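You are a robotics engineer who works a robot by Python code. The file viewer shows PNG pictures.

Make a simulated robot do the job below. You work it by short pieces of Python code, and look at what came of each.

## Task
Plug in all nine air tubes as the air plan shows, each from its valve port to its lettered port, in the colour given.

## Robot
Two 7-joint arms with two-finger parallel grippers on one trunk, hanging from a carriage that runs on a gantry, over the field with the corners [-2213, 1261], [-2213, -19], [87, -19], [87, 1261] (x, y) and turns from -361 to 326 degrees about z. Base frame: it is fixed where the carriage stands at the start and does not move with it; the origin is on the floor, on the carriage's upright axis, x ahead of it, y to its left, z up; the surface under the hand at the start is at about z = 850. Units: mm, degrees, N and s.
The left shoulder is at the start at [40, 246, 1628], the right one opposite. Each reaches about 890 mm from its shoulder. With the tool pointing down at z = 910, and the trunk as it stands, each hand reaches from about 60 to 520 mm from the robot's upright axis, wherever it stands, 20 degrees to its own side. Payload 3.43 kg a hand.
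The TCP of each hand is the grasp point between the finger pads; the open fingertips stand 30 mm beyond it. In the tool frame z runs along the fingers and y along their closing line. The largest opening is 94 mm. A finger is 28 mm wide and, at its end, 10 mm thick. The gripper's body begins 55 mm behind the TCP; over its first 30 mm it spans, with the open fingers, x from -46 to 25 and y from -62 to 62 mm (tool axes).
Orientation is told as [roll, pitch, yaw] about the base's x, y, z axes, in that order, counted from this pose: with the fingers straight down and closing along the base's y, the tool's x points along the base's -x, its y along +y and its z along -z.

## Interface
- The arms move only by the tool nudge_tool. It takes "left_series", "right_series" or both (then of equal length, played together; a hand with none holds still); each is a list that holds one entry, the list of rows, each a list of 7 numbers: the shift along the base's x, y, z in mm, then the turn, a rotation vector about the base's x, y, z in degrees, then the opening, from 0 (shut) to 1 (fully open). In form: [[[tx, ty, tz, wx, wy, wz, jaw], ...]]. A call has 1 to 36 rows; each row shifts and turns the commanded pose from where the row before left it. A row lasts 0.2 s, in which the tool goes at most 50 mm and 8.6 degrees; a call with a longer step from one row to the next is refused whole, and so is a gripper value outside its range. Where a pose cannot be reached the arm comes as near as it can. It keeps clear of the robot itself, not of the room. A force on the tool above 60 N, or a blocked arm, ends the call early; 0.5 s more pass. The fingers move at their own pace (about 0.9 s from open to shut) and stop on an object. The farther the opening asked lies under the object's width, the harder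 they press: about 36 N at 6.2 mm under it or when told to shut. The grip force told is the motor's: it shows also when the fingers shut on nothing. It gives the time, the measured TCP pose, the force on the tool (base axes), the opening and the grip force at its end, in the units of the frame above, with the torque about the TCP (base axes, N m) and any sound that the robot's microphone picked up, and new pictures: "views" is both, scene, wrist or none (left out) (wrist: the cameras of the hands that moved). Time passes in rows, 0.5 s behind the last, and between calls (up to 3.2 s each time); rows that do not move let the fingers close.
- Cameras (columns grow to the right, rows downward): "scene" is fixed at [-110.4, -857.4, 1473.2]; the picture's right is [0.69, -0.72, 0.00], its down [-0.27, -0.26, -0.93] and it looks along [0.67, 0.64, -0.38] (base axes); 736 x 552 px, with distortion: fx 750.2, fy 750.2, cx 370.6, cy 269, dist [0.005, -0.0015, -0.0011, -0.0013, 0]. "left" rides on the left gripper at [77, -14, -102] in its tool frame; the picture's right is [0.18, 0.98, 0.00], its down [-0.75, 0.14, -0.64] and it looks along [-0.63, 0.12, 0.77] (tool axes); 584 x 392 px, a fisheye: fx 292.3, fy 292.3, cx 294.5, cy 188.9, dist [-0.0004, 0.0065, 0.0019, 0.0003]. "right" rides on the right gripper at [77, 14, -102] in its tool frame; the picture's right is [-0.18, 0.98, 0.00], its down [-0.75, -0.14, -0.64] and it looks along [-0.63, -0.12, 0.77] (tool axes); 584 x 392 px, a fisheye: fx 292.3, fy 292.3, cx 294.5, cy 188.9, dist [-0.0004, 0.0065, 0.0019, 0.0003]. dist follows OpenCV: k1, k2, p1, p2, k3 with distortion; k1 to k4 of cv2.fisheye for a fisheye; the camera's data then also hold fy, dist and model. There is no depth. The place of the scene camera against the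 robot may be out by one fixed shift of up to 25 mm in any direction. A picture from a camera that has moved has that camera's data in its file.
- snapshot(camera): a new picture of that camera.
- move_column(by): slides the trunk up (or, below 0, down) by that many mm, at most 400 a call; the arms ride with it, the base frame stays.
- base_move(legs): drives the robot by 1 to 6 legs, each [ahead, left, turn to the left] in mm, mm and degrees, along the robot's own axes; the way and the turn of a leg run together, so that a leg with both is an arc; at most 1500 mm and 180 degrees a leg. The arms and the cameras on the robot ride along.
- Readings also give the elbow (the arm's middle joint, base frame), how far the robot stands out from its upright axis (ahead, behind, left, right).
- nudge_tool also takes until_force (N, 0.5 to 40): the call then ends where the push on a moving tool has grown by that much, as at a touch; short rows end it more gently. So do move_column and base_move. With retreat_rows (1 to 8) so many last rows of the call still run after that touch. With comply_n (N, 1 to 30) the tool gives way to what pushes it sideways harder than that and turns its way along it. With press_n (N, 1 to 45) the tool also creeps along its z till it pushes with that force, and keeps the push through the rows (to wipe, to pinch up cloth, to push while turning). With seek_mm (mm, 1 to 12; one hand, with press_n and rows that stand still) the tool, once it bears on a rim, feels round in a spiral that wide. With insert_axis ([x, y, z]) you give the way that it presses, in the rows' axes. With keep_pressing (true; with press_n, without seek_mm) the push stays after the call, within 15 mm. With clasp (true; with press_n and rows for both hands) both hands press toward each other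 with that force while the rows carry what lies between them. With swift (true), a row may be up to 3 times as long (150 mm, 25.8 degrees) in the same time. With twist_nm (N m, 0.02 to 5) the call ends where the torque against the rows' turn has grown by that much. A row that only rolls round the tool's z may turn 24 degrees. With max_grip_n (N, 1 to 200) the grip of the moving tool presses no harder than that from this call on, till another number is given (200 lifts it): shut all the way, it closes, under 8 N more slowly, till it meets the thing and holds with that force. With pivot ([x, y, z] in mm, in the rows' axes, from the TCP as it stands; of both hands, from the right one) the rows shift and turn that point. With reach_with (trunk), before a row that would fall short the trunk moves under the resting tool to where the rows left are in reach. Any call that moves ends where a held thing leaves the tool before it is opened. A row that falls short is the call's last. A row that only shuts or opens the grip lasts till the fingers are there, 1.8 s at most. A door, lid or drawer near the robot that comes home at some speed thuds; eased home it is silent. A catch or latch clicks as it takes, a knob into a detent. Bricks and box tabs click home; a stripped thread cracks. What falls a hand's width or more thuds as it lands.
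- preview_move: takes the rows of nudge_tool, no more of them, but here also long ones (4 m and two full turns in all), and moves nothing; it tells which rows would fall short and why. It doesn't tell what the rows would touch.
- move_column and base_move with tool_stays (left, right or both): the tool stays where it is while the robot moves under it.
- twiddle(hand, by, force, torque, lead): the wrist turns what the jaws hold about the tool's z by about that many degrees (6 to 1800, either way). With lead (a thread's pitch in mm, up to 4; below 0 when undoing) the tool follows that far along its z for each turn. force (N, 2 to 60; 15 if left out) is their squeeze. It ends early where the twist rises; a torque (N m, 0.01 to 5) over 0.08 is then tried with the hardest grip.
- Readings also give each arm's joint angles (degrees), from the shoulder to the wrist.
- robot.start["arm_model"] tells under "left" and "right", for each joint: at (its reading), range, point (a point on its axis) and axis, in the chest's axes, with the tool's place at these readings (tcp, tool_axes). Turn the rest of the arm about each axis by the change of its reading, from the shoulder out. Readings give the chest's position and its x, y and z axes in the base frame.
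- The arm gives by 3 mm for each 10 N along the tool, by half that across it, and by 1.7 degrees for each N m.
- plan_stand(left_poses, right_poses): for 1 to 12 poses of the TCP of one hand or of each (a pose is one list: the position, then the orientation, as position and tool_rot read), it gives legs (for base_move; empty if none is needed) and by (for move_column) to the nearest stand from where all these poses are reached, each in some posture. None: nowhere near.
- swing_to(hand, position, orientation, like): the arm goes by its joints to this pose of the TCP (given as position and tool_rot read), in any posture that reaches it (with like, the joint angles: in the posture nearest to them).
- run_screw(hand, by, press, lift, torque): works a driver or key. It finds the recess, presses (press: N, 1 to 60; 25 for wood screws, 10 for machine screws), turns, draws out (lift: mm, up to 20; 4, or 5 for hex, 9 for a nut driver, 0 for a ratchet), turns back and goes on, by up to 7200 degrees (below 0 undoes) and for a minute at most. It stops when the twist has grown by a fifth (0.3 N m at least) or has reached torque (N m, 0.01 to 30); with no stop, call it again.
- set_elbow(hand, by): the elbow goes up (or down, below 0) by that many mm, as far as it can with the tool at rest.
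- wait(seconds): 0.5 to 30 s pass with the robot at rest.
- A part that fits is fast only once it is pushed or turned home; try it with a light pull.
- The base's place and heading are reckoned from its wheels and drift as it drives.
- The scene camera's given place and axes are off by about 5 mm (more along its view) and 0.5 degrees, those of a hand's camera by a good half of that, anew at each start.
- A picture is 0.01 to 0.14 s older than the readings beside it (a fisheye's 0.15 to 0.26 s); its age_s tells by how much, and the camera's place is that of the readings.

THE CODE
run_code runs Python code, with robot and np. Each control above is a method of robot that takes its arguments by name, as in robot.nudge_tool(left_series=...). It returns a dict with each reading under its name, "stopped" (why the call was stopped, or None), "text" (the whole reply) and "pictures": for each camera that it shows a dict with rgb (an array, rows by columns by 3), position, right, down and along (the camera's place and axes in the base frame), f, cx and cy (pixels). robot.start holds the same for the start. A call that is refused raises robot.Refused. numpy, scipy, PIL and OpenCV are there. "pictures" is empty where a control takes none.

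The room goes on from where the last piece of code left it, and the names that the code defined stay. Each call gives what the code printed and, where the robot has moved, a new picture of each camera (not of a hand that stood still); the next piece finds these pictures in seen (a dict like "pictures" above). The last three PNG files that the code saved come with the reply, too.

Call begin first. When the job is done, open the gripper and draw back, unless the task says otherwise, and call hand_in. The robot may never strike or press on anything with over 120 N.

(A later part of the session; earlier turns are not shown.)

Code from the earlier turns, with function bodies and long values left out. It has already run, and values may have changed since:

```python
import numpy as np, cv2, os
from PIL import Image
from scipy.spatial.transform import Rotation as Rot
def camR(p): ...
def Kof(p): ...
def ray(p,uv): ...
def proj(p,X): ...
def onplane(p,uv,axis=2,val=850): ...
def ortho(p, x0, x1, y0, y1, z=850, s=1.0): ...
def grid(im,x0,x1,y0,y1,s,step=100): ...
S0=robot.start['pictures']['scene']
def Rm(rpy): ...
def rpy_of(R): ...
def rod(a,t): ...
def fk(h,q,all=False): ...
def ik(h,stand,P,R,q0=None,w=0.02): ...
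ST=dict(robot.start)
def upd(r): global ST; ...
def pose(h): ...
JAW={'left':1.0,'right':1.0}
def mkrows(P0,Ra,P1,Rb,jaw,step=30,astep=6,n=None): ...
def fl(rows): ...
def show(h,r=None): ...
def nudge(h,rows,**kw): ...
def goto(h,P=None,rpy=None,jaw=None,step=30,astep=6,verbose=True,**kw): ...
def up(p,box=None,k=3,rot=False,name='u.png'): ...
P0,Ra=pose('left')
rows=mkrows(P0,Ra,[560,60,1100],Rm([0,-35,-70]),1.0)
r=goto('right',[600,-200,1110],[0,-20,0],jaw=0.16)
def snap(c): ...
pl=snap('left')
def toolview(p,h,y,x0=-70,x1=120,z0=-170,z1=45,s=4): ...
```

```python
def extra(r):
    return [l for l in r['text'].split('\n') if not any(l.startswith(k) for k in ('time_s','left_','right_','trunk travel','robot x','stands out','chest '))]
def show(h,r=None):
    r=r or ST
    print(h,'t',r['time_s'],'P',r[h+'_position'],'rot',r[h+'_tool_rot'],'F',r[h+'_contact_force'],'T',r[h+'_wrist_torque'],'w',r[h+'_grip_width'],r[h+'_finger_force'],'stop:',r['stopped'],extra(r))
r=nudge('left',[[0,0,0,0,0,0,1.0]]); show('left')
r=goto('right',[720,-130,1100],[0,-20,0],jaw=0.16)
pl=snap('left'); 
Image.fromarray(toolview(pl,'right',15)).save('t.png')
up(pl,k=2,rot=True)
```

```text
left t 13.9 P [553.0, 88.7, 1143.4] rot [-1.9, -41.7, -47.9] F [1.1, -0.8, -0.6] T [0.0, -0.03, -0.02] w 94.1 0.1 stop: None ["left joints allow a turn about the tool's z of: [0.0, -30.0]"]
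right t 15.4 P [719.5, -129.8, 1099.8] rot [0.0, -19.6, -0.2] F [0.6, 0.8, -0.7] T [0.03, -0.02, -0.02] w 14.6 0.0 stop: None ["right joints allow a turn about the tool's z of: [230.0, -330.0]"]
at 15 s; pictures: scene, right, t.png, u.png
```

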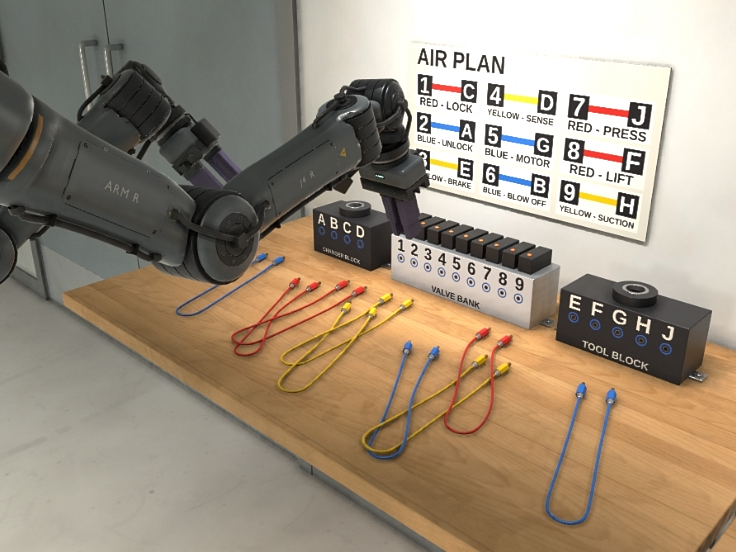

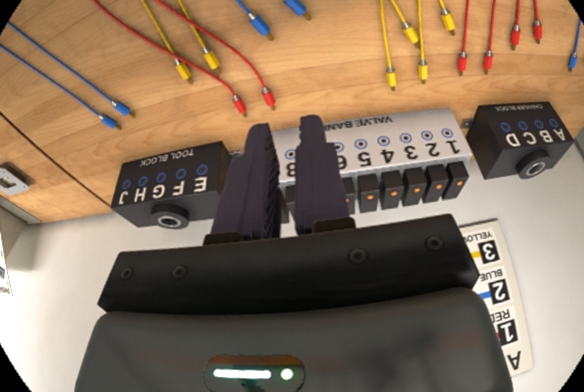

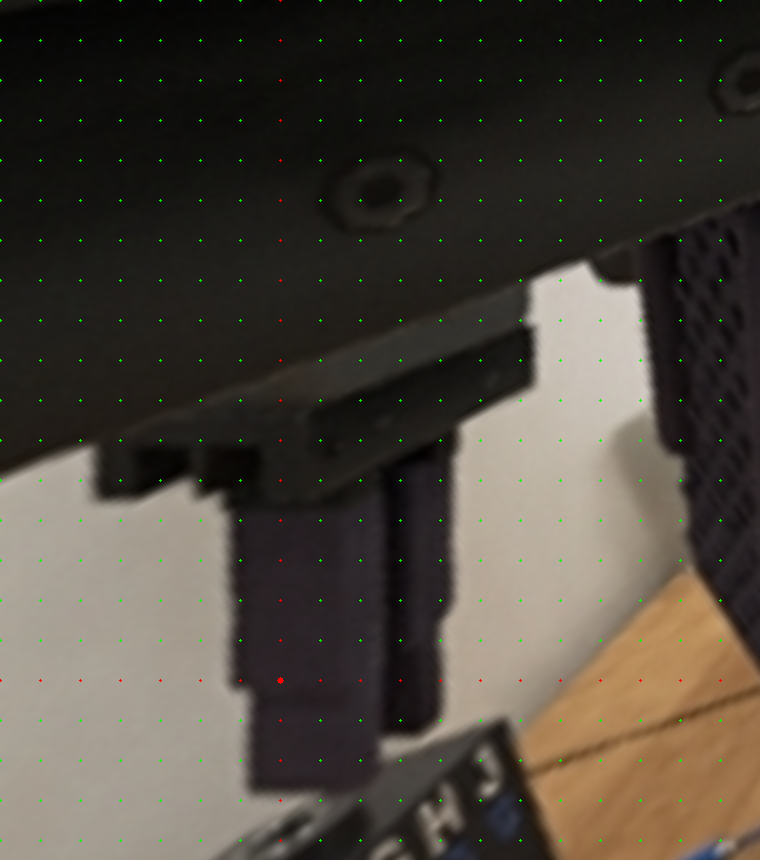

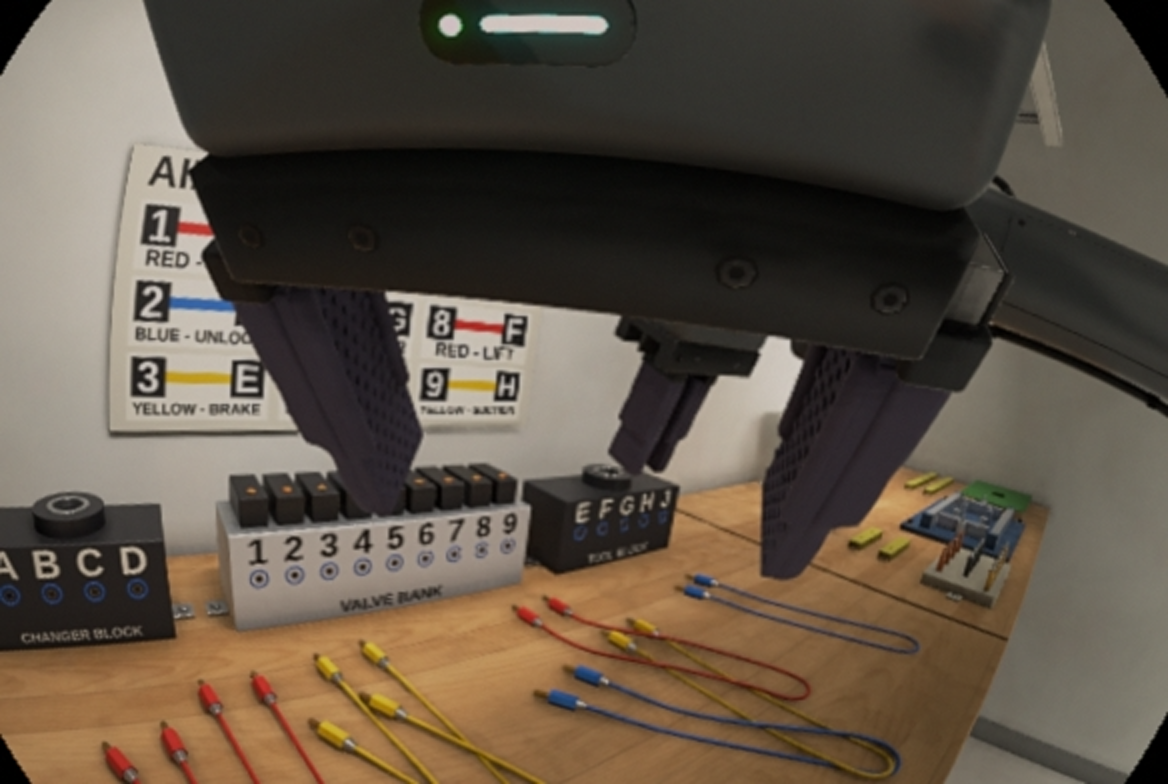

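```python
r=goto('left',[560,280,1150],[0,-40,0])
r=goto('right',[700,-260,1120],[0,-20,0])
r=upd(robot.base_move(legs=[[85,-15,0]],tool_stays='right')); print(r['text'])
r=upd(robot.base_move(legs=[[0,0,45]],tool_stays='right')); print(r['text'])
```

```text
left t 17.6 P [561.1, 279.1, 1148.3] rot [-0.3, -40.1, 0.6] F [0.7, -0.3, 0.4] T [-0.01, 0.01, -0.02] w 94.1 0.1 stop: None ["left joints allow a turn about the tool's z of: [200.0, -230.0]"]
right t 19.0 P [700.1, -259.3, 1118.7] rot [0.0, -20.1, 0.0] F [-0.1, -1.2, 0.1] T [-0.01, 0.01, -0.01] w 14.6 0.1 stop: None ["right joints allow a turn about the tool's z of: [270.0, -270.0]"]
time_s: 21.4
left_position: [629.6, 267.1, 1148.2]
left_tool_rot: [-0.2, -40.1, 0.5]
left_contact_force: [-0.1, -0.9, -0.5]
left_wrist_torque: [0.02, 0.01, 0.0]
left_grip_width: 94.1
left_finger_force: 0.1
left_joint angles: [20.2, 10.6, -14.5, 113.8, 68.3, -95.0, -50.6]
left_elbow: [251.6, 287.2, 1099.5]
right_position: [700.4, -259.4, 1118.8]
right_tool_rot: [-0.1, -20.1, 0.0]
right_contact_force: [0.8, -0.8, 0.2]
right_wrist_torque: [0.0, -0.03, 0.01]
right_grip_width: 14.6
right_finger_force: 0.1
right_joint angles: [31.6, -1.5, 3.5, 90.8, -10.6, -102.3, 7.1]
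right_elbow: [310.3, -252.8, 1134.1]
trunk travel left (down, up): [-556.0, 225.0]
robot x, y, heading: [65.3, -14.2, -0.1]
stands out: [654.0, 94.0, 365.0, 305.0]
chest position: [69.3, -12.6, 1402.9]
chest axes: [[1.0, 0.0, 0.0001], [0.0, 1.0, 0.0], [-0.0001, 0.0, 1.0]]
cut short: leg 1
time_s: 22.4
left_position: [621.0, 283.8, 1148.9]
left_tool_rot: [-0.3, -40.1, 2.2]
left_contact_force: [0.0, 0.6, -0.8]
left_wrist_torque: [-0.02, 0.0, -0.02]
left_grip_width: 94.1
left_finger_force: 0.1
left_joint angles: [20.1, 10.6, -14.4, 113.8, 68.3, -95.0, -50.7]
left_elbow: [246.1, 296.1, 1098.5]
right_position: [700.2, -259.4, 1119.2]
right_tool_rot: [-0.1, -20.1, -0.1]
right_contact_force: [0.0, -0.7, 0.4]
right_wrist_torque: [-0.03, 0.02, 0.01]
right_grip_width: 14.6
right_finger_force: 0.0
right_joint angles: [30.5, -0.7, 5.3, 92.8, -10.4, -103.1, 6.7]
right_elbow: [317.4, -249.3, 1127.3]
trunk travel left (down, up): [-556.0, 225.0]
robot x, y, heading: [68.1, -11.1, 1.9]
stands out: [646.0, 94.0, 365.0, 314.0]
chest position: [69.2, -12.7, 1402.9]
chest axes: [[0.9995, 0.0315, 0.0], [-0.0315, 0.9995, -0.0001], [0.0, 0.0001, 1.0]]
cut short: leg 1
at 22 s; pictures: scene, right, left
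```

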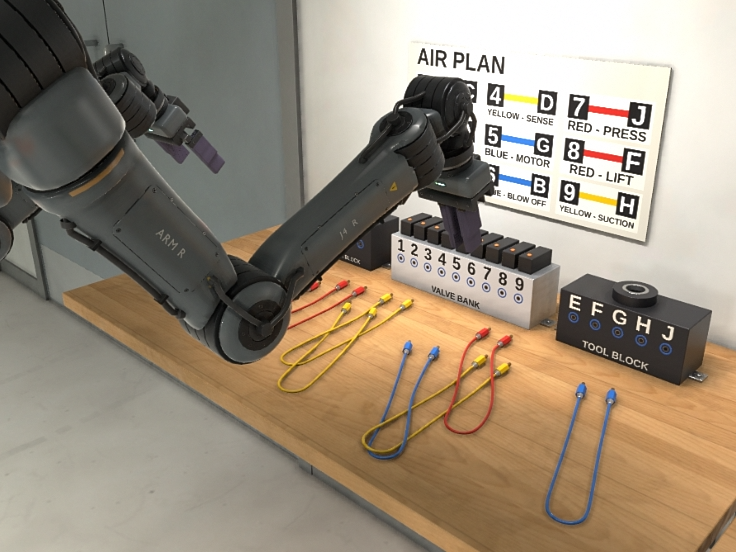

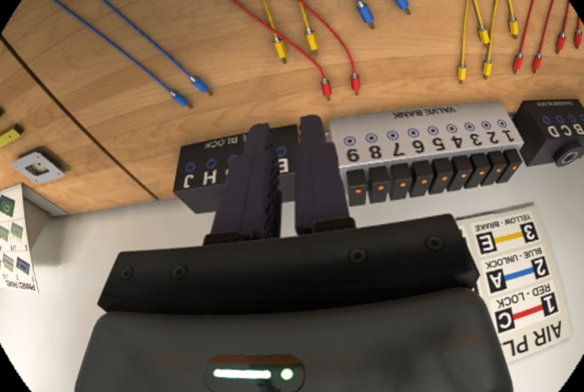

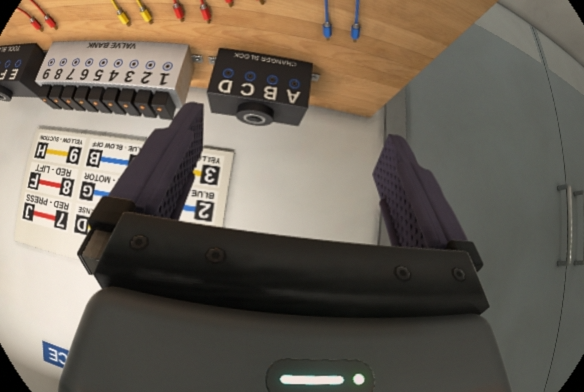

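```python
def tri(obs):
    A=np.zeros((3,3)); b=np.zeros(3)
    for p,uv in obs:
        d=ray(p,uv)[0]; M=np.eye(3)-np.outer(d,d); A+=M; b+=M@p['position']
    X=np.linalg.solve(A,b)
    return X,[np.round(proj(p,X)[0]-uv,1) for p,uv in obs]
print(tri([(S0,(110,45)),(seen['left'],(567,258))]))
print(onplane(S0,[(48,298),(20,280)],2,0))
```

```text
(array([1388.58500691, 2008.08486427, 1169.33393104]), [array([-1.3,  0.2]), array([-0.8,  0.1])])
[[1.17004584e+03 2.48947395e+03 0.00000000e+00]
 [1.17035069e+03 2.80266050e+03 2.27373675e-13]]
at 22 s; pictures: none, as the robot has not moved
```

```python
r=upd(robot.base_move(legs=[[-5,25,0]],tool_stays='right')); print(r['robot x, y, heading'],r['chest position'],extra(r))
r=upd(robot.base_move(legs=[[0,0,20]],tool_stays='right')); print(r['text'])
```

```text
[61.6, 11.3, 1.8] [64.2, 10.9, 1403.2] []
time_s: 24.9
left_position: [613.5, 312.3, 1147.8]
left_tool_rot: [-0.1, -40.1, 2.7]
left_contact_force: [-0.2, 0.2, -0.6]
left_wrist_torque: [-0.03, -0.01, -0.01]
left_grip_width: 94.1
left_finger_force: 0.0
left_joint angles: [20.2, 10.6, -14.4, 113.8, 68.3, -95.0, -50.7]
left_elbow: [235.3, 319.0, 1096.2]
right_position: [700.5, -259.6, 1118.3]
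right_tool_rot: [-0.1, -20.1, -0.1]
right_contact_force: [0.1, -0.1, -0.6]
right_wrist_torque: [-0.01, 0.01, 0.0]
right_grip_width: 14.6
right_finger_force: 0.0
right_joint angles: [31.2, 0.2, 8.8, 91.7, -10.8, -102.7, 4.0]
right_elbow: [316.4, -231.5, 1130.7]
trunk travel left (down, up): [-556.0, 225.0]
robot x, y, heading: [61.6, 11.3, 2.3]
stands out: [649.0, 94.0, 365.0, 344.0]
chest position: [64.2, 10.9, 1403.2]
chest axes: [[0.9992, 0.0394, 0.0], [-0.0394, 0.9992, -0.0001], [0.0, 0.0001, 1.0]]
cut short: leg 1
at 25 s; pictures: scene, left
```

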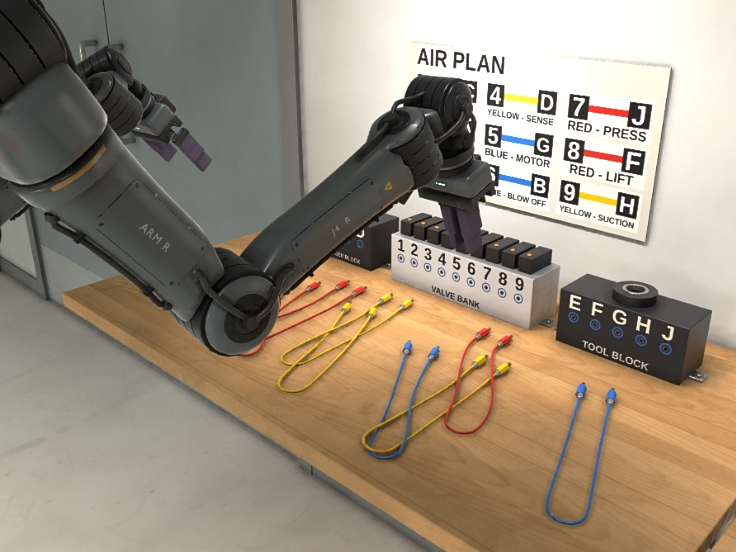

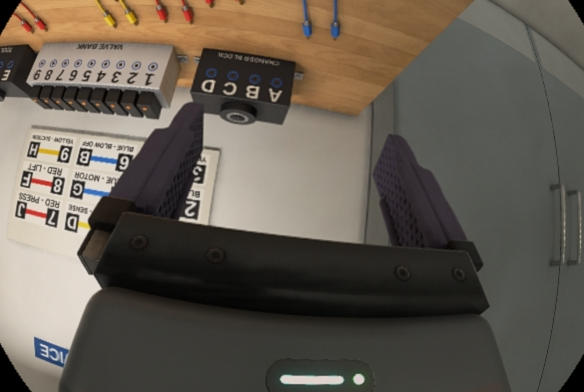

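```python
r=upd(robot.base_move(legs=[[0,0,20]])); print(r['text'])
```

```text
time_s: 26.2
left_position: [476.2, 483.8, 1148.1]
left_tool_rot: [-0.3, -40.1, 22.7]
left_contact_force: [0.3, 0.5, -0.2]
left_wrist_torque: [-0.01, -0.04, -0.01]
left_grip_width: 94.1
left_finger_force: 0.1
left_joint angles: [20.1, 10.4, -14.3, 113.8, 68.3, -95.0, -50.9]
left_elbow: [121.0, 358.7, 1096.9]
right_position: [754.2, -23.0, 1119.4]
right_tool_rot: [-0.2, -20.1, 20.1]
right_contact_force: [-1.0, -0.4, 0.2]
right_wrist_torque: [0.01, 0.01, 0.01]
right_grip_width: 14.6
right_finger_force: 0.2
right_joint angles: [31.2, 0.3, 8.7, 91.6, -10.8, -102.7, 4.1]
right_elbow: [386.3, -127.9, 1129.6]
trunk travel left (down, up): [-556.0, 225.0]
robot x, y, heading: [63.6, 11.8, 22.5]
stands out: [649.0, 94.0, 365.0, 343.0]
chest position: [64.6, 12.2, 1403.5]
chest axes: [[0.9248, 0.3804, 0.0], [-0.3804, 0.9248, 0.0006], [0.0002, -0.0005, 1.0]]
at 26 s; pictures: scene, right, left
```

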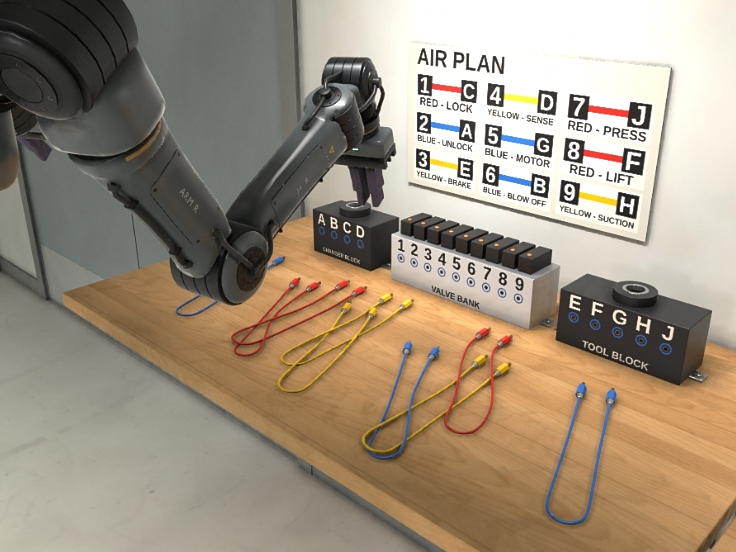

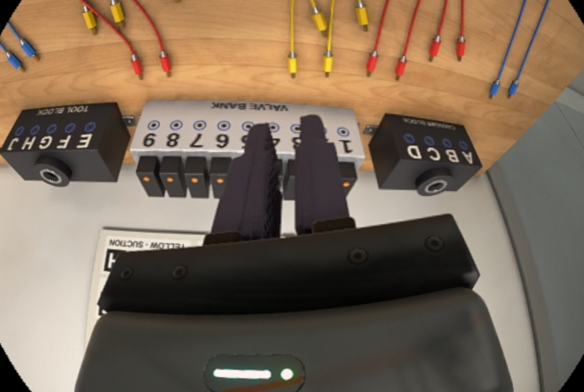

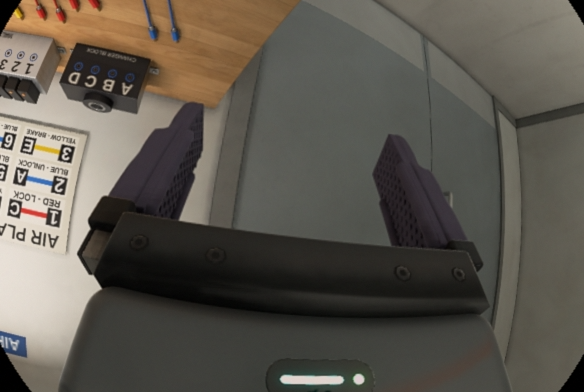

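```python
def drive_to(x,y,th,**kw):
    cx,cy,_=ST['chest position']; h=ST['robot x, y, heading'][2]
    d=rod([0,0,1],np.radians(-h))@np.array([x-cx,y-cy,0])
    legs=[]
    if np.linalg.norm(d)>2: legs.append([float(d[0]),float(d[1]),0])
    if abs(th-h)>1: legs.append([0,0,float(th-h)])
    if legs:
        r=upd(robot.base_move(legs=legs,**kw)); print('drive',r['robot x, y, heading'],r['chest position'],r['stopped'],extra(r))
drive_to(84,-16,45)
r=goto('right',[800,-60,1120],[0,-25,0],jaw=1.0)
r=upd(robot.move_column(by=-80)); print(r['text'])
```

```text
drive [82.9, -13.8, 44.8] [83.3, -14.3, 1403.0] None []
right t 30.9 P [799.1, -60.7, 1119.1] rot [0.3, -25.4, 0.0] F [0.0, 0.2, -0.7] T [-0.03, -0.01, -0.02] w 93.9 0.0 stop: None ["right joints allow a turn about the tool's z of: [200.0, -10.0]"]
time_s: 32.4
left_position: [281.6, 579.4, 1069.8]
left_tool_rot: [-0.2, -40.2, 45.6]
left_contact_force: [-0.3, 0.5, -0.8]
left_wrist_torque: [0.0, 0.01, 0.0]
left_grip_width: 94.1
left_finger_force: 0.1
left_joint angles: [20.2, 10.6, -14.3, 113.9, 67.6, -95.0, -50.1]
left_elbow: [0.7, 327.7, 1020.6]
right_position: [800.0, -61.3, 1040.4]
right_tool_rot: [0.2, -25.2, 0.1]
right_contact_force: [-1.4, 0.1, -1.3]
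right_wrist_torque: [-0.01, -0.02, 0.02]
right_grip_width: 93.9
right_finger_force: 0.1
right_joint angles: [14.8, 13.4, 30.1, 108.9, -7.2, -103.8, 19.8]
right_elbow: [429.2, -149.8, 1013.4]
trunk travel left (down, up): [-476.0, 305.0]
robot x, y, heading: [82.9, -13.7, 44.8]
stands out: [592.0, 94.0, 365.0, 598.0]
chest position: [82.4, -14.7, 1323.2]
chest axes: [[0.7063, 0.7079, 0.0001], [-0.7079, 0.7063, -0.0001], [-0.0002, 0.0, 1.0]]
at 32 s; pictures: scene, right, left
```

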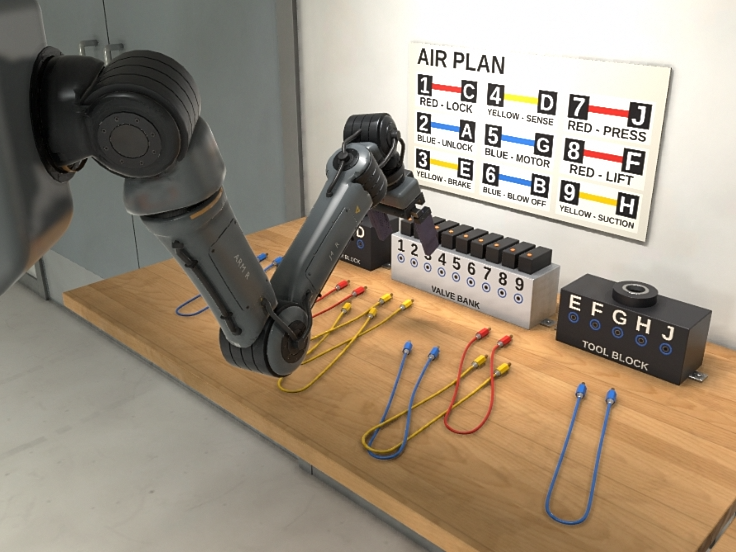

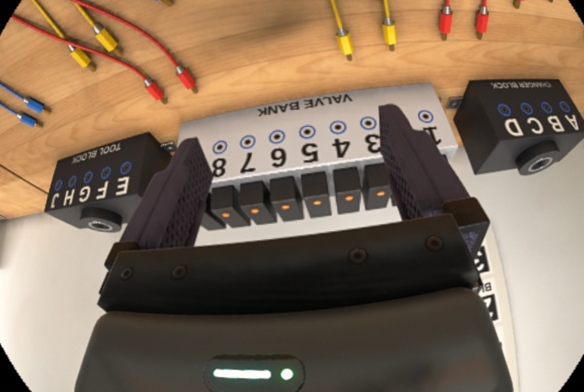

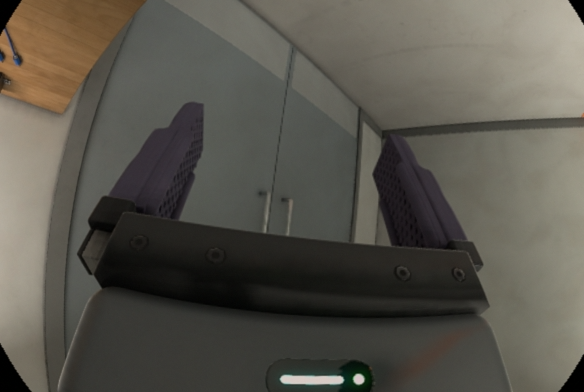

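```python
def shot(h='right'):
    r=robot.snapshot(camera=h); p=dict(r['pictures'][h])
    p['P'],p['R']=pose(h); p['w']=ST[h+'_grip_width']; p['q']=list(ST[h+'_joint angles'])
    return p
print(robot.snapshot(camera='right').keys())
V=[]
for P,rp in [([850,-60,980],[0,-25,0]),([870,20,960],[0,-20,0]),([860,40,970],[0,-30,-15]),([870,-130,960],[0,-20,0]),([850,-140,980],[10,-15,15]),([870,-60,950],[0,-30,0])]:
    r=goto('right',P,rp); V.append(shot()); print(ST['right_joint angles'],ST['right_elbow'],ST['chest position'])
def sheet(ims,name,cols=2,k=1.0,rot=True):
    ims=[(i['rgb'] if isinstance(i,dict) else i) for i in ims]
    ims=[cv2.resize(i[::-1,::-1] if rot else i,None,fx=k,fy=k,interpolation=cv2.INTER_CUBIC) for i in ims]
    while len(ims)%cols: ims.append(np.zeros_like(ims[0]))
    Image.fromarray(np.vstack([np.hstack(ims[i:i+cols]) for i in range(0,len(ims),cols)])).save(name)
sheet(V,'v.png',2,1.2)
```

```text
dict_keys(['stopped', 'text', 'taken', 'pictures'])
right t 33.5 P [850.2, -59.7, 980.8] rot [0.0, -24.9, -0.1] F [-0.4, 0.7, -1.1] T [0.01, -0.04, -0.02] w 93.9 0.0 stop: None ["right joints allow a turn about the tool's z of: [220.0, -260.0]"]
[16.4, 16.3, 28.9, 93.9, -6.6, -92.0, 20.7] [448.3, -155.2, 1025.0] [82.1, -14.7, 1323.2]
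right t 35.0 P [869.8, 20.6, 957.7] rot [-0.4, -19.9, -0.1] F [0.0, 0.1, 0.2] T [-0.03, 0.03, 0.01] w 93.9 0.0 stop: None ["right joints allow a turn about the tool's z of: [310.0, -300.0]"]
[26.1, 18.2, 17.1, 78.7, -3.5, -90.9, 26.4] [480.8, -123.9, 1050.2] [82.2, -14.7, 1323.2]
right t 36.0 P [859.5, 40.9, 970.2] rot [0.0, -30.1, -15.0] F [1.0, 0.1, 0.0] T [-0.03, -0.02, 0.02] w 93.9 0.0 stop: None ["right joints allow a turn about the tool's z of: [290.0, -330.0]"]
[23.4, 25.7, -1.3, 83.1, 9.3, -89.5, 45.2] [497.7, -159.6, 1055.1] [82.1, -14.8, 1323.2]
right t 37.6 P [870.0, -129.6, 961.8] rot [0.2, -20.3, 0.1] F [0.5, -0.1, 0.1] T [-0.01, -0.01, 0.0] w 93.9 0.1 stop: None ["right joints allow a turn about the tool's z of: [240.0, -250.0]"]
[19.3, 17.3, 40.2, 86.8, -9.2, -92.2, 10.9] [459.2, -154.6, 1032.9] [82.2, -14.6, 1323.2]
right t 39.4 P [851.2, -140.5, 979.8] rot [10.2, -14.6, 14.8] F [-0.7, 0.2, -0.2] T [-0.01, 0.0, 0.05] w 93.9 0.1 stop: None ["right joints allow a turn about the tool's z of: [0.0, -200.0]"]
[27.7, 13.9, 50.2, 86.2, 7.9, -104.8, -30.2] [475.7, -112.6, 1046.8] [82.4, -14.7, 1323.3]
right t 40.8 P [868.7, -59.9, 950.7] rot [0.0, -29.8, -0.1] F [0.1, -0.6, 0.2] T [0.03, 0.0, 0.03] w 93.9 0.0 stop: None ["right joints allow a turn about the tool's z of: [320.0, -300.0]"]
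[17.4, 14.3, 23.9, 88.1, 26.8, -80.4, -8.2] [440.1, -140.3, 1021.2] [82.6, -14.0, 1323.6]
at 41 s; pictures: scene, right, v.png
```

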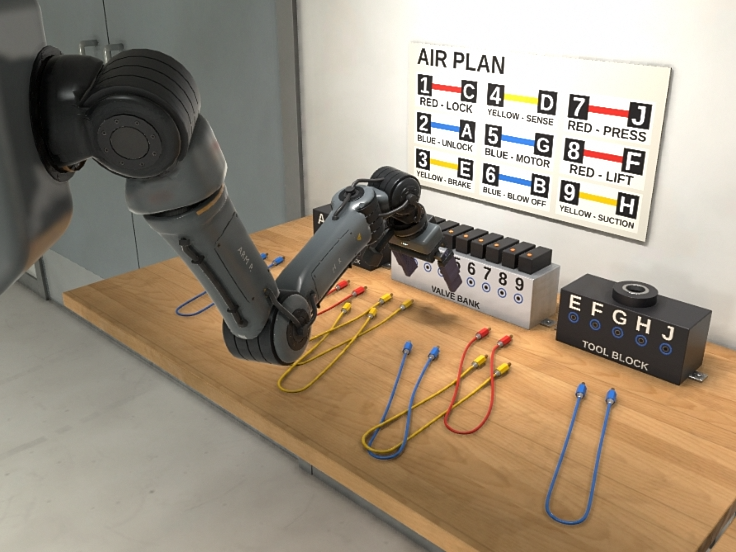

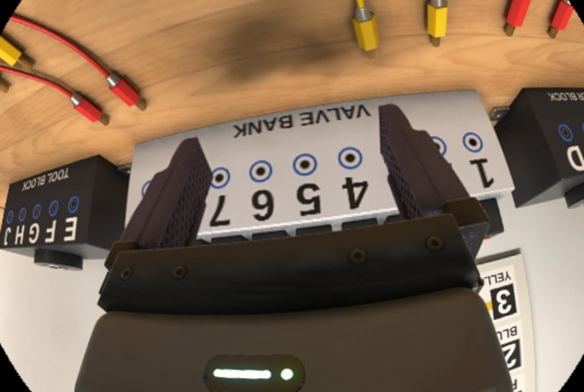

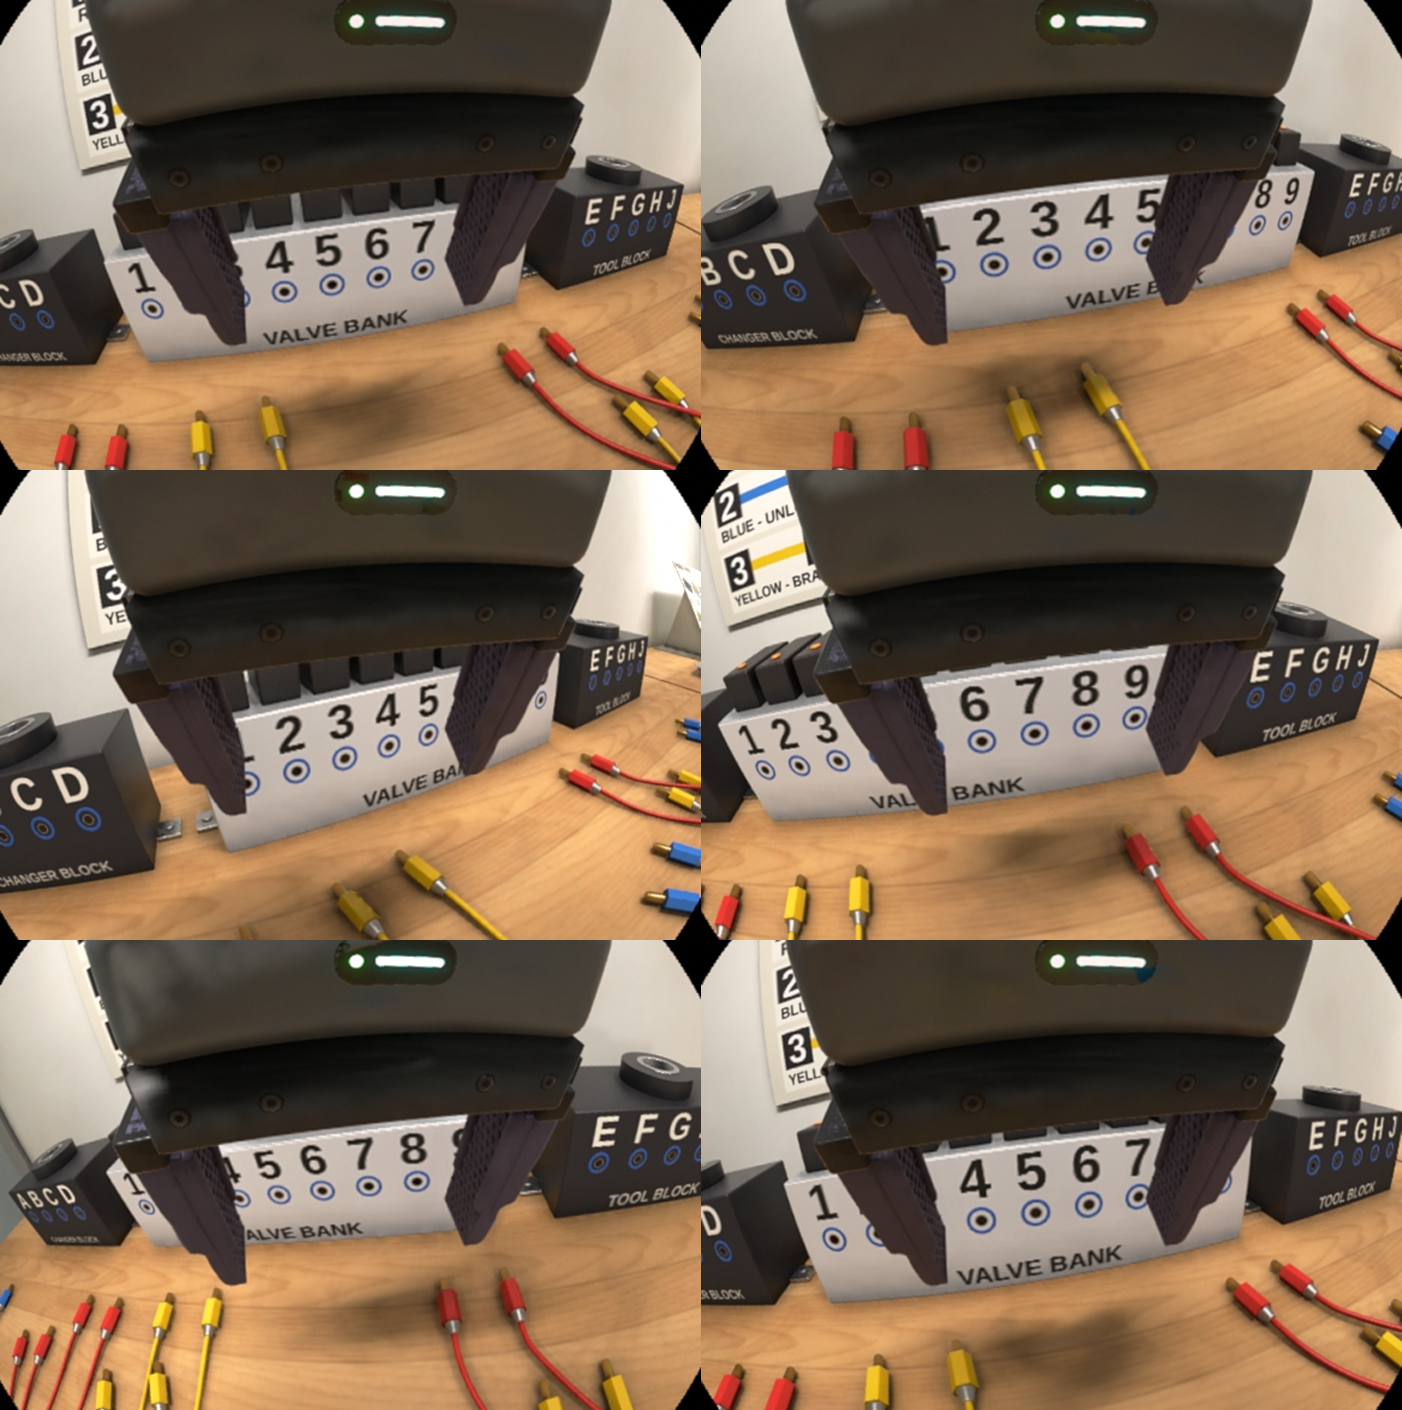

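```python
def s2p(x,y,k=1.2):
    W,H=int(round(584*k)),int(round(392*k))
    x=x%W; y=y%H
    return np.array([583-((x+0.5)/k-0.5),391-((y+0.5)/k-0.5)])
print(tri([(V[0],s2p(284,291)),(V[1],s2p(1098,249)),(V[2],s2p(389,746)),(V[5],s2p(981,1220))]))
print(tri([(V[0],s2p(422,269)),(V[3],s2p(1034,733)),(V[4],s2p(368,1186))]))
print(tri([(V[0],s2p(152,308)),(V[3],s2p(765,770)),(V[4],s2p(146,1207)),(V[5],s2p(833,1239))]))
print('D',tri([(V[0],s2p(45,319)),(V[1],s2p(795,290)),(V[2],s2p(88,819)),(V[4],s2p(80,1213))]))
print('E',tri([(V[0],s2p(588,238)),(V[3],s2p(1255,698)),(V[4],s2p(599,1163))]))
def faceview(p,x,y0,y1,z0,z1,s=3):
    zs=np.arange(z1,z0,-1/s); ys=np.arange(y1,y0,-1/s)
    Z,Y=np.meshgrid(zs,ys,indexing='ij')
    uv=proj(p,np.c_[np.full(Z.size,x),Y.ravel(),Z.ravel()]).reshape(*Z.shape,2).astype(np.float32)
    return cv2.remap(p['rgb'],uv[...,0],uv[...,1],cv2.INTER_CUBIC)
```

```text
(array([951.14783519, -26.19499796, 905.48182641]), [array([-0.7,  1.2]), array([-0.4,  0.5]), array([-0.1, -0.6]), array([ 1.4, -1.3])])
(array([ 946.42218208, -128.60310043,  907.82953446]), [array([-1. ,  0.5]), array([ 2.3, -1. ]), array([-1.1,  0.4])])
(array([937.91709105,  69.59464199, 913.19502438]), [array([-2. ,  0.8]), array([ 4.3, -1.1]), array([-3.2, -0.1]), array([1.6, 0.7])])
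D (array([935.0708498 , 180.34813707, 916.2171483 ]), [array([2.9, 1.4]), array([2.1, 0.3]), array([-4.3, -2.6]), array([-1.4,  0.5])])
E (array([ 944.1430292, -299.9637068,  908.8588779]), [array([-0.3,  0.8]), array([ 0.9, -0.5]), array([-0.5, -0.5])])
at 41 s; pictures: none, as the robot has not moved
```

```python
# mask of own gripper (open) in the right camera
gm=np.full((392,584),255,np.uint8)
cv2.fillPoly(gm,[np.array([[60,392],[92,300],[100,245],[180,132],[202,132],[218,170],[200,232],[398,208],[374,160],[374,98],[400,98],[462,170],[470,192],[498,200],[492,285],[530,392]])],0)
yy,xx=np.mgrid[:392,:584]; gm[np.hypot(xx-294.5,yy-188.9)>300]=0; gm[:3]=0; gm[:,:3]=0; gm[:,-3:]=0
def planeview(p,O,U,Vv,nu,nv,mask=None):
    A,B=np.meshgrid(np.arange(nu),np.arange(nv))
    W=np.array(O)+A.reshape(-1,1)*np.array(U)+B.reshape(-1,1)*np.array(Vv)
    uv=proj(p,W).reshape(nv,nu,2).astype(np.float32)
    im=cv2.remap(p['rgb'],uv[...,0],uv[...,1],cv2.INTER_CUBIC)
    m=cv2.remap(gm if mask is None else mask,uv[...,0],uv[...,1],cv2.INTER_NEAREST)
    return im,m
s=2.
ims=[planeview(p,[948,330,990],[0,-1/s,0],[0,0,-1/s],1600,300) for p in V]
Image.fromarray(np.vstack([i*(m[...,None]>0) for i,m in ims]).astype(np.uint8)).save('f.png')
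```

```text
at 41 s; pictures: f.png
```

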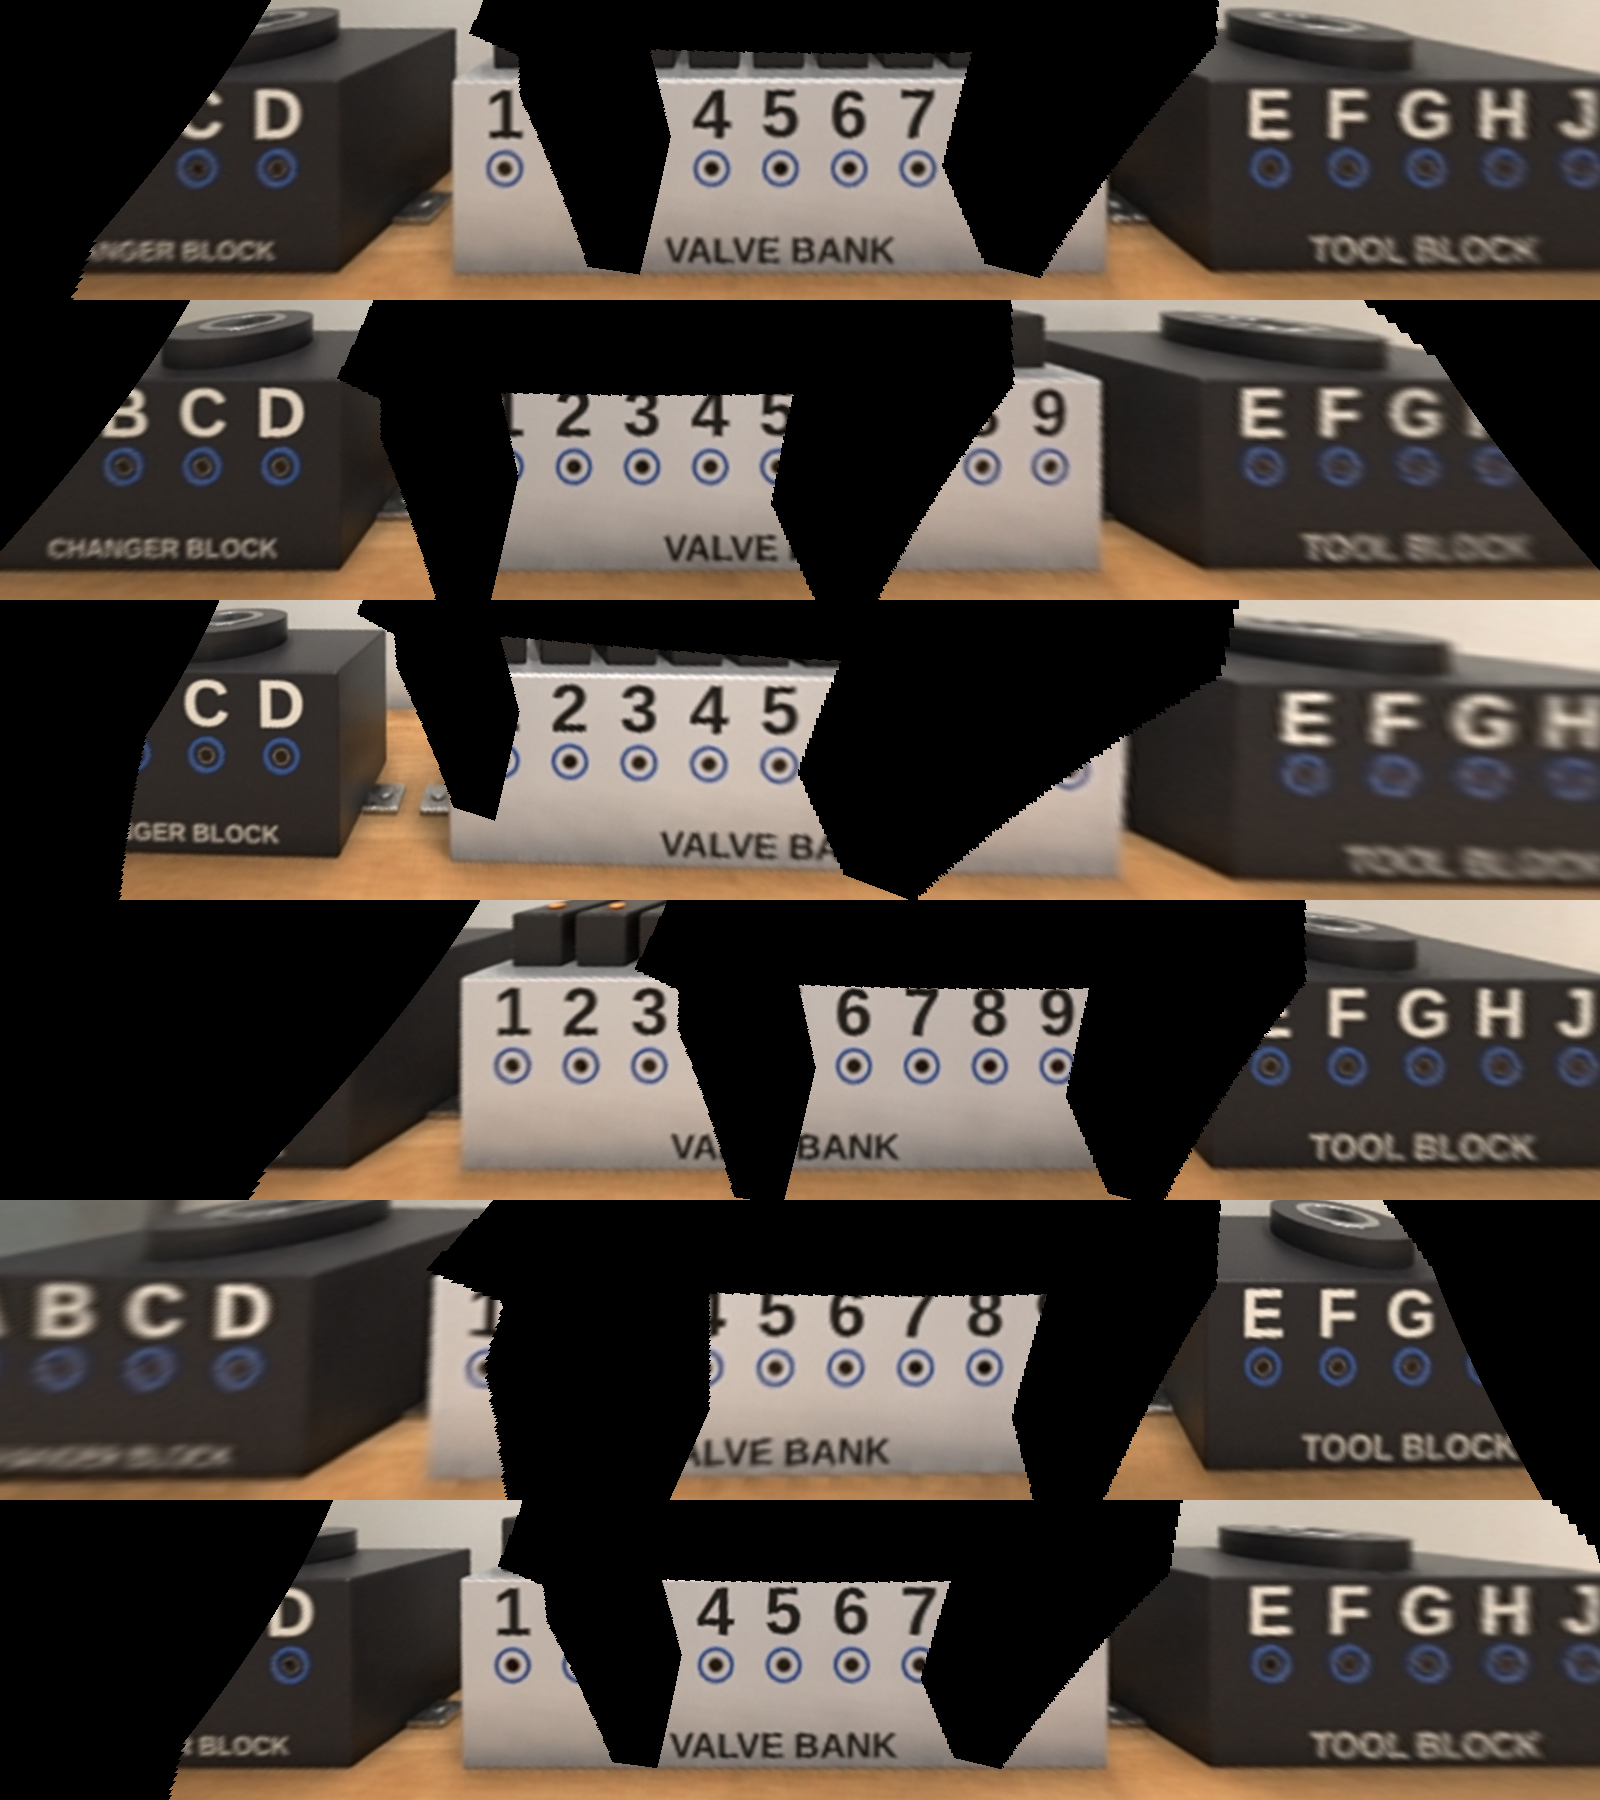

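```python
import time
def shot(h='right',w=0.8):
    if w: upd(robot.wait(seconds=w))
    r=robot.snapshot(camera=h); p=dict(r['pictures'][h])
    p['P'],p['R']=pose(h); p['w']=ST[h+'_grip_width']; p['q']=list(ST[h+'_joint angles'])
    return p
V=[]; t0=time.time()
for P,rp in [([870,-60,950],[0,-30,0]),([870,20,960],[0,-20,0]),([860,40,970],[0,-30,-15]),([850,-30,990],[-12,-25,10]),([870,-130,960],[0,-20,0]),([850,-140,980],[10,-20,15]),([880,-250,950],[0,-25,0]),([880,-340,950],[0,-25,0]),([870,-420,960],[0,-25,-10]),([830,-380,990],[0,-20,0])]:
    r=goto('right',P,rp); V.append(shot()); print('   ',ST['right_position'],ST['right_tool_rot'],ST['right_joint angles'])
print(time.time()-t0)
ims=[planeview(p,[948,330,970],[0,-1/s,0],[0,0,-1/s],1700,260) for p in V]
Image.fromarray(np.vstack([i*(m[...,None]>0) for i,m in ims[:5]]).astype(np.uint8)).save('f.png')
Image.fromarray(np.vstack([i*(m[...,None]>0) for i,m in ims[5:]]).astype(np.uint8)).save('f2.png')
```

```text
right t 41.4 P [871.1, -60.2, 948.9] rot [-0.5, -30.2, 0.3] F [-0.1, -0.7, 0.1] T [-0.02, -0.01, -0.03] w 93.9 0.2 stop: None ["right joints allow a turn about the tool's z of: [320.0, -290.0]"]
    [871.3, -60.2, 949.1] [-0.5, -30.2, 0.3] [17.3, 14.3, 23.8, 87.9, 26.7, -79.9, -8.2]
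right t 43.2 P [869.2, 18.7, 959.4] rot [0.1, -20.1, -0.2] F [-0.7, -0.7, -0.5] T [-0.01, -0.02, 0.02] w 93.9 0.1 stop: None ["right joints allow a turn about the tool's z of: [310.0, -290.0]"]
    [869.5, 18.8, 959.5] [0.2, -20.2, -0.1] [27.8, 17.2, 11.9, 77.1, 29.5, -90.1, -1.7]
right t 45.1 P [861.0, 41.1, 971.3] rot [-0.2, -29.9, -14.7] F [-0.6, -0.1, -0.2] T [0.01, -0.01, -0.03] w 93.9 0.1 stop: None ["right joints allow a turn about the tool's z of: [290.0, -320.0]"]
    [861.0, 41.1, 971.1] [-0.2, -29.9, -14.6] [27.0, 23.8, -7.2, 78.8, 42.9, -88.7, 15.9]
right t 47.2 P [850.3, -30.2, 987.9] rot [-11.8, -25.1, 9.9] F [-0.4, 0.4, 0.0] T [0.02, -0.02, -0.04] w 93.9 0.1 stop: None ["right joints allow a turn about the tool's z of: [210.0, -250.0]"]
    [850.7, -30.1, 988.1] [-11.7, -25.0, 9.6] [17.9, 27.0, 4.4, 90.4, 32.1, -95.0, -3.1]
right t 49.2 P [868.5, -131.1, 960.6] rot [-0.1, -20.1, 0.3] F [-0.1, 0.9, -0.4] T [-0.01, 0.03, -0.01] w 93.9 0.1 stop: None ["right joints allow a turn about the tool's z of: [240.0, -250.0]"]
    [868.4, -130.8, 960.3] [-0.4, -20.1, 0.3] [19.3, 18.5, 31.7, 85.9, 27.3, -92.5, -17.4]
right t 51.3 P [850.9, -139.5, 980.8] rot [10.1, -20.1, 15.0] F [-0.6, 0.8, -0.3] T [-0.01, -0.01, -0.02] w 93.9 0.0 stop: None ["right joints allow a turn about the tool's z of: [20.0, -200.0]"]
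    [850.9, -139.7, 980.6] [10.1, -20.1, 15.0] [26.7, 11.2, 50.7, 89.8, 16.1, -100.9, -39.2]
right t 53.5 P [879.5, -249.8, 949.6] rot [0.3, -24.6, -0.5] F [-0.3, -1.7, 0.8] T [-0.01, -0.04, -0.02] w 93.9 0.0 stop: None ["right joints allow a turn about the tool's z of: [350.0, -360.0]"]
    [879.5, -250.1, 949.6] [0.2, -24.6, -0.5] [20.5, 17.5, 52.5, 83.9, 20.8, -85.3, -31.3]
right t 55.4 P [880.3, -340.7, 949.6] rot [0.1, -25.1, 0.2] F [-0.3, 0.2, -0.1] T [0.0, -0.01, 0.03] w 93.9 0.1 stop: None ["right joints allow a turn about the tool's z of: [360.0, -280.0]"]
    [880.1, -340.4, 949.6] [0.0, -25.1, 0.1] [22.2, 22.4, 64.7, 78.4, 14.6, -84.3, -38.3]
right t 57.2 P [870.1, -419.0, 960.7] rot [0.0, -25.0, -9.6] F [-0.1, 0.0, 0.4] T [0.0, -0.02, -0.02] w 93.9 0.0 stop: None ["right joints allow a turn about the tool's z of: [360.0, -280.0]"]
    [870.2, -418.9, 960.7] [-0.1, -25.0, -9.6] [20.3, 28.3, 69.7, 74.5, 16.4, -83.5, -36.2]
right t 59.1 P [829.3, -379.9, 989.8] rot [0.1, -20.2, -0.3] F [0.2, -0.4, -0.4] T [0.04, 0.02, 0.0] w 93.9 0.1 stop: None ["right joints allow a turn about the tool's z of: [260.0, -200.0]"]
    [829.5, -380.0, 989.7] [0.2, -20.2, -0.3] [16.7, 24.4, 67.5, 87.4, 14.5, -97.9, -39.2]
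22.946167707443237
at 60 s; pictures: scene, right, f.png, f2.png
```

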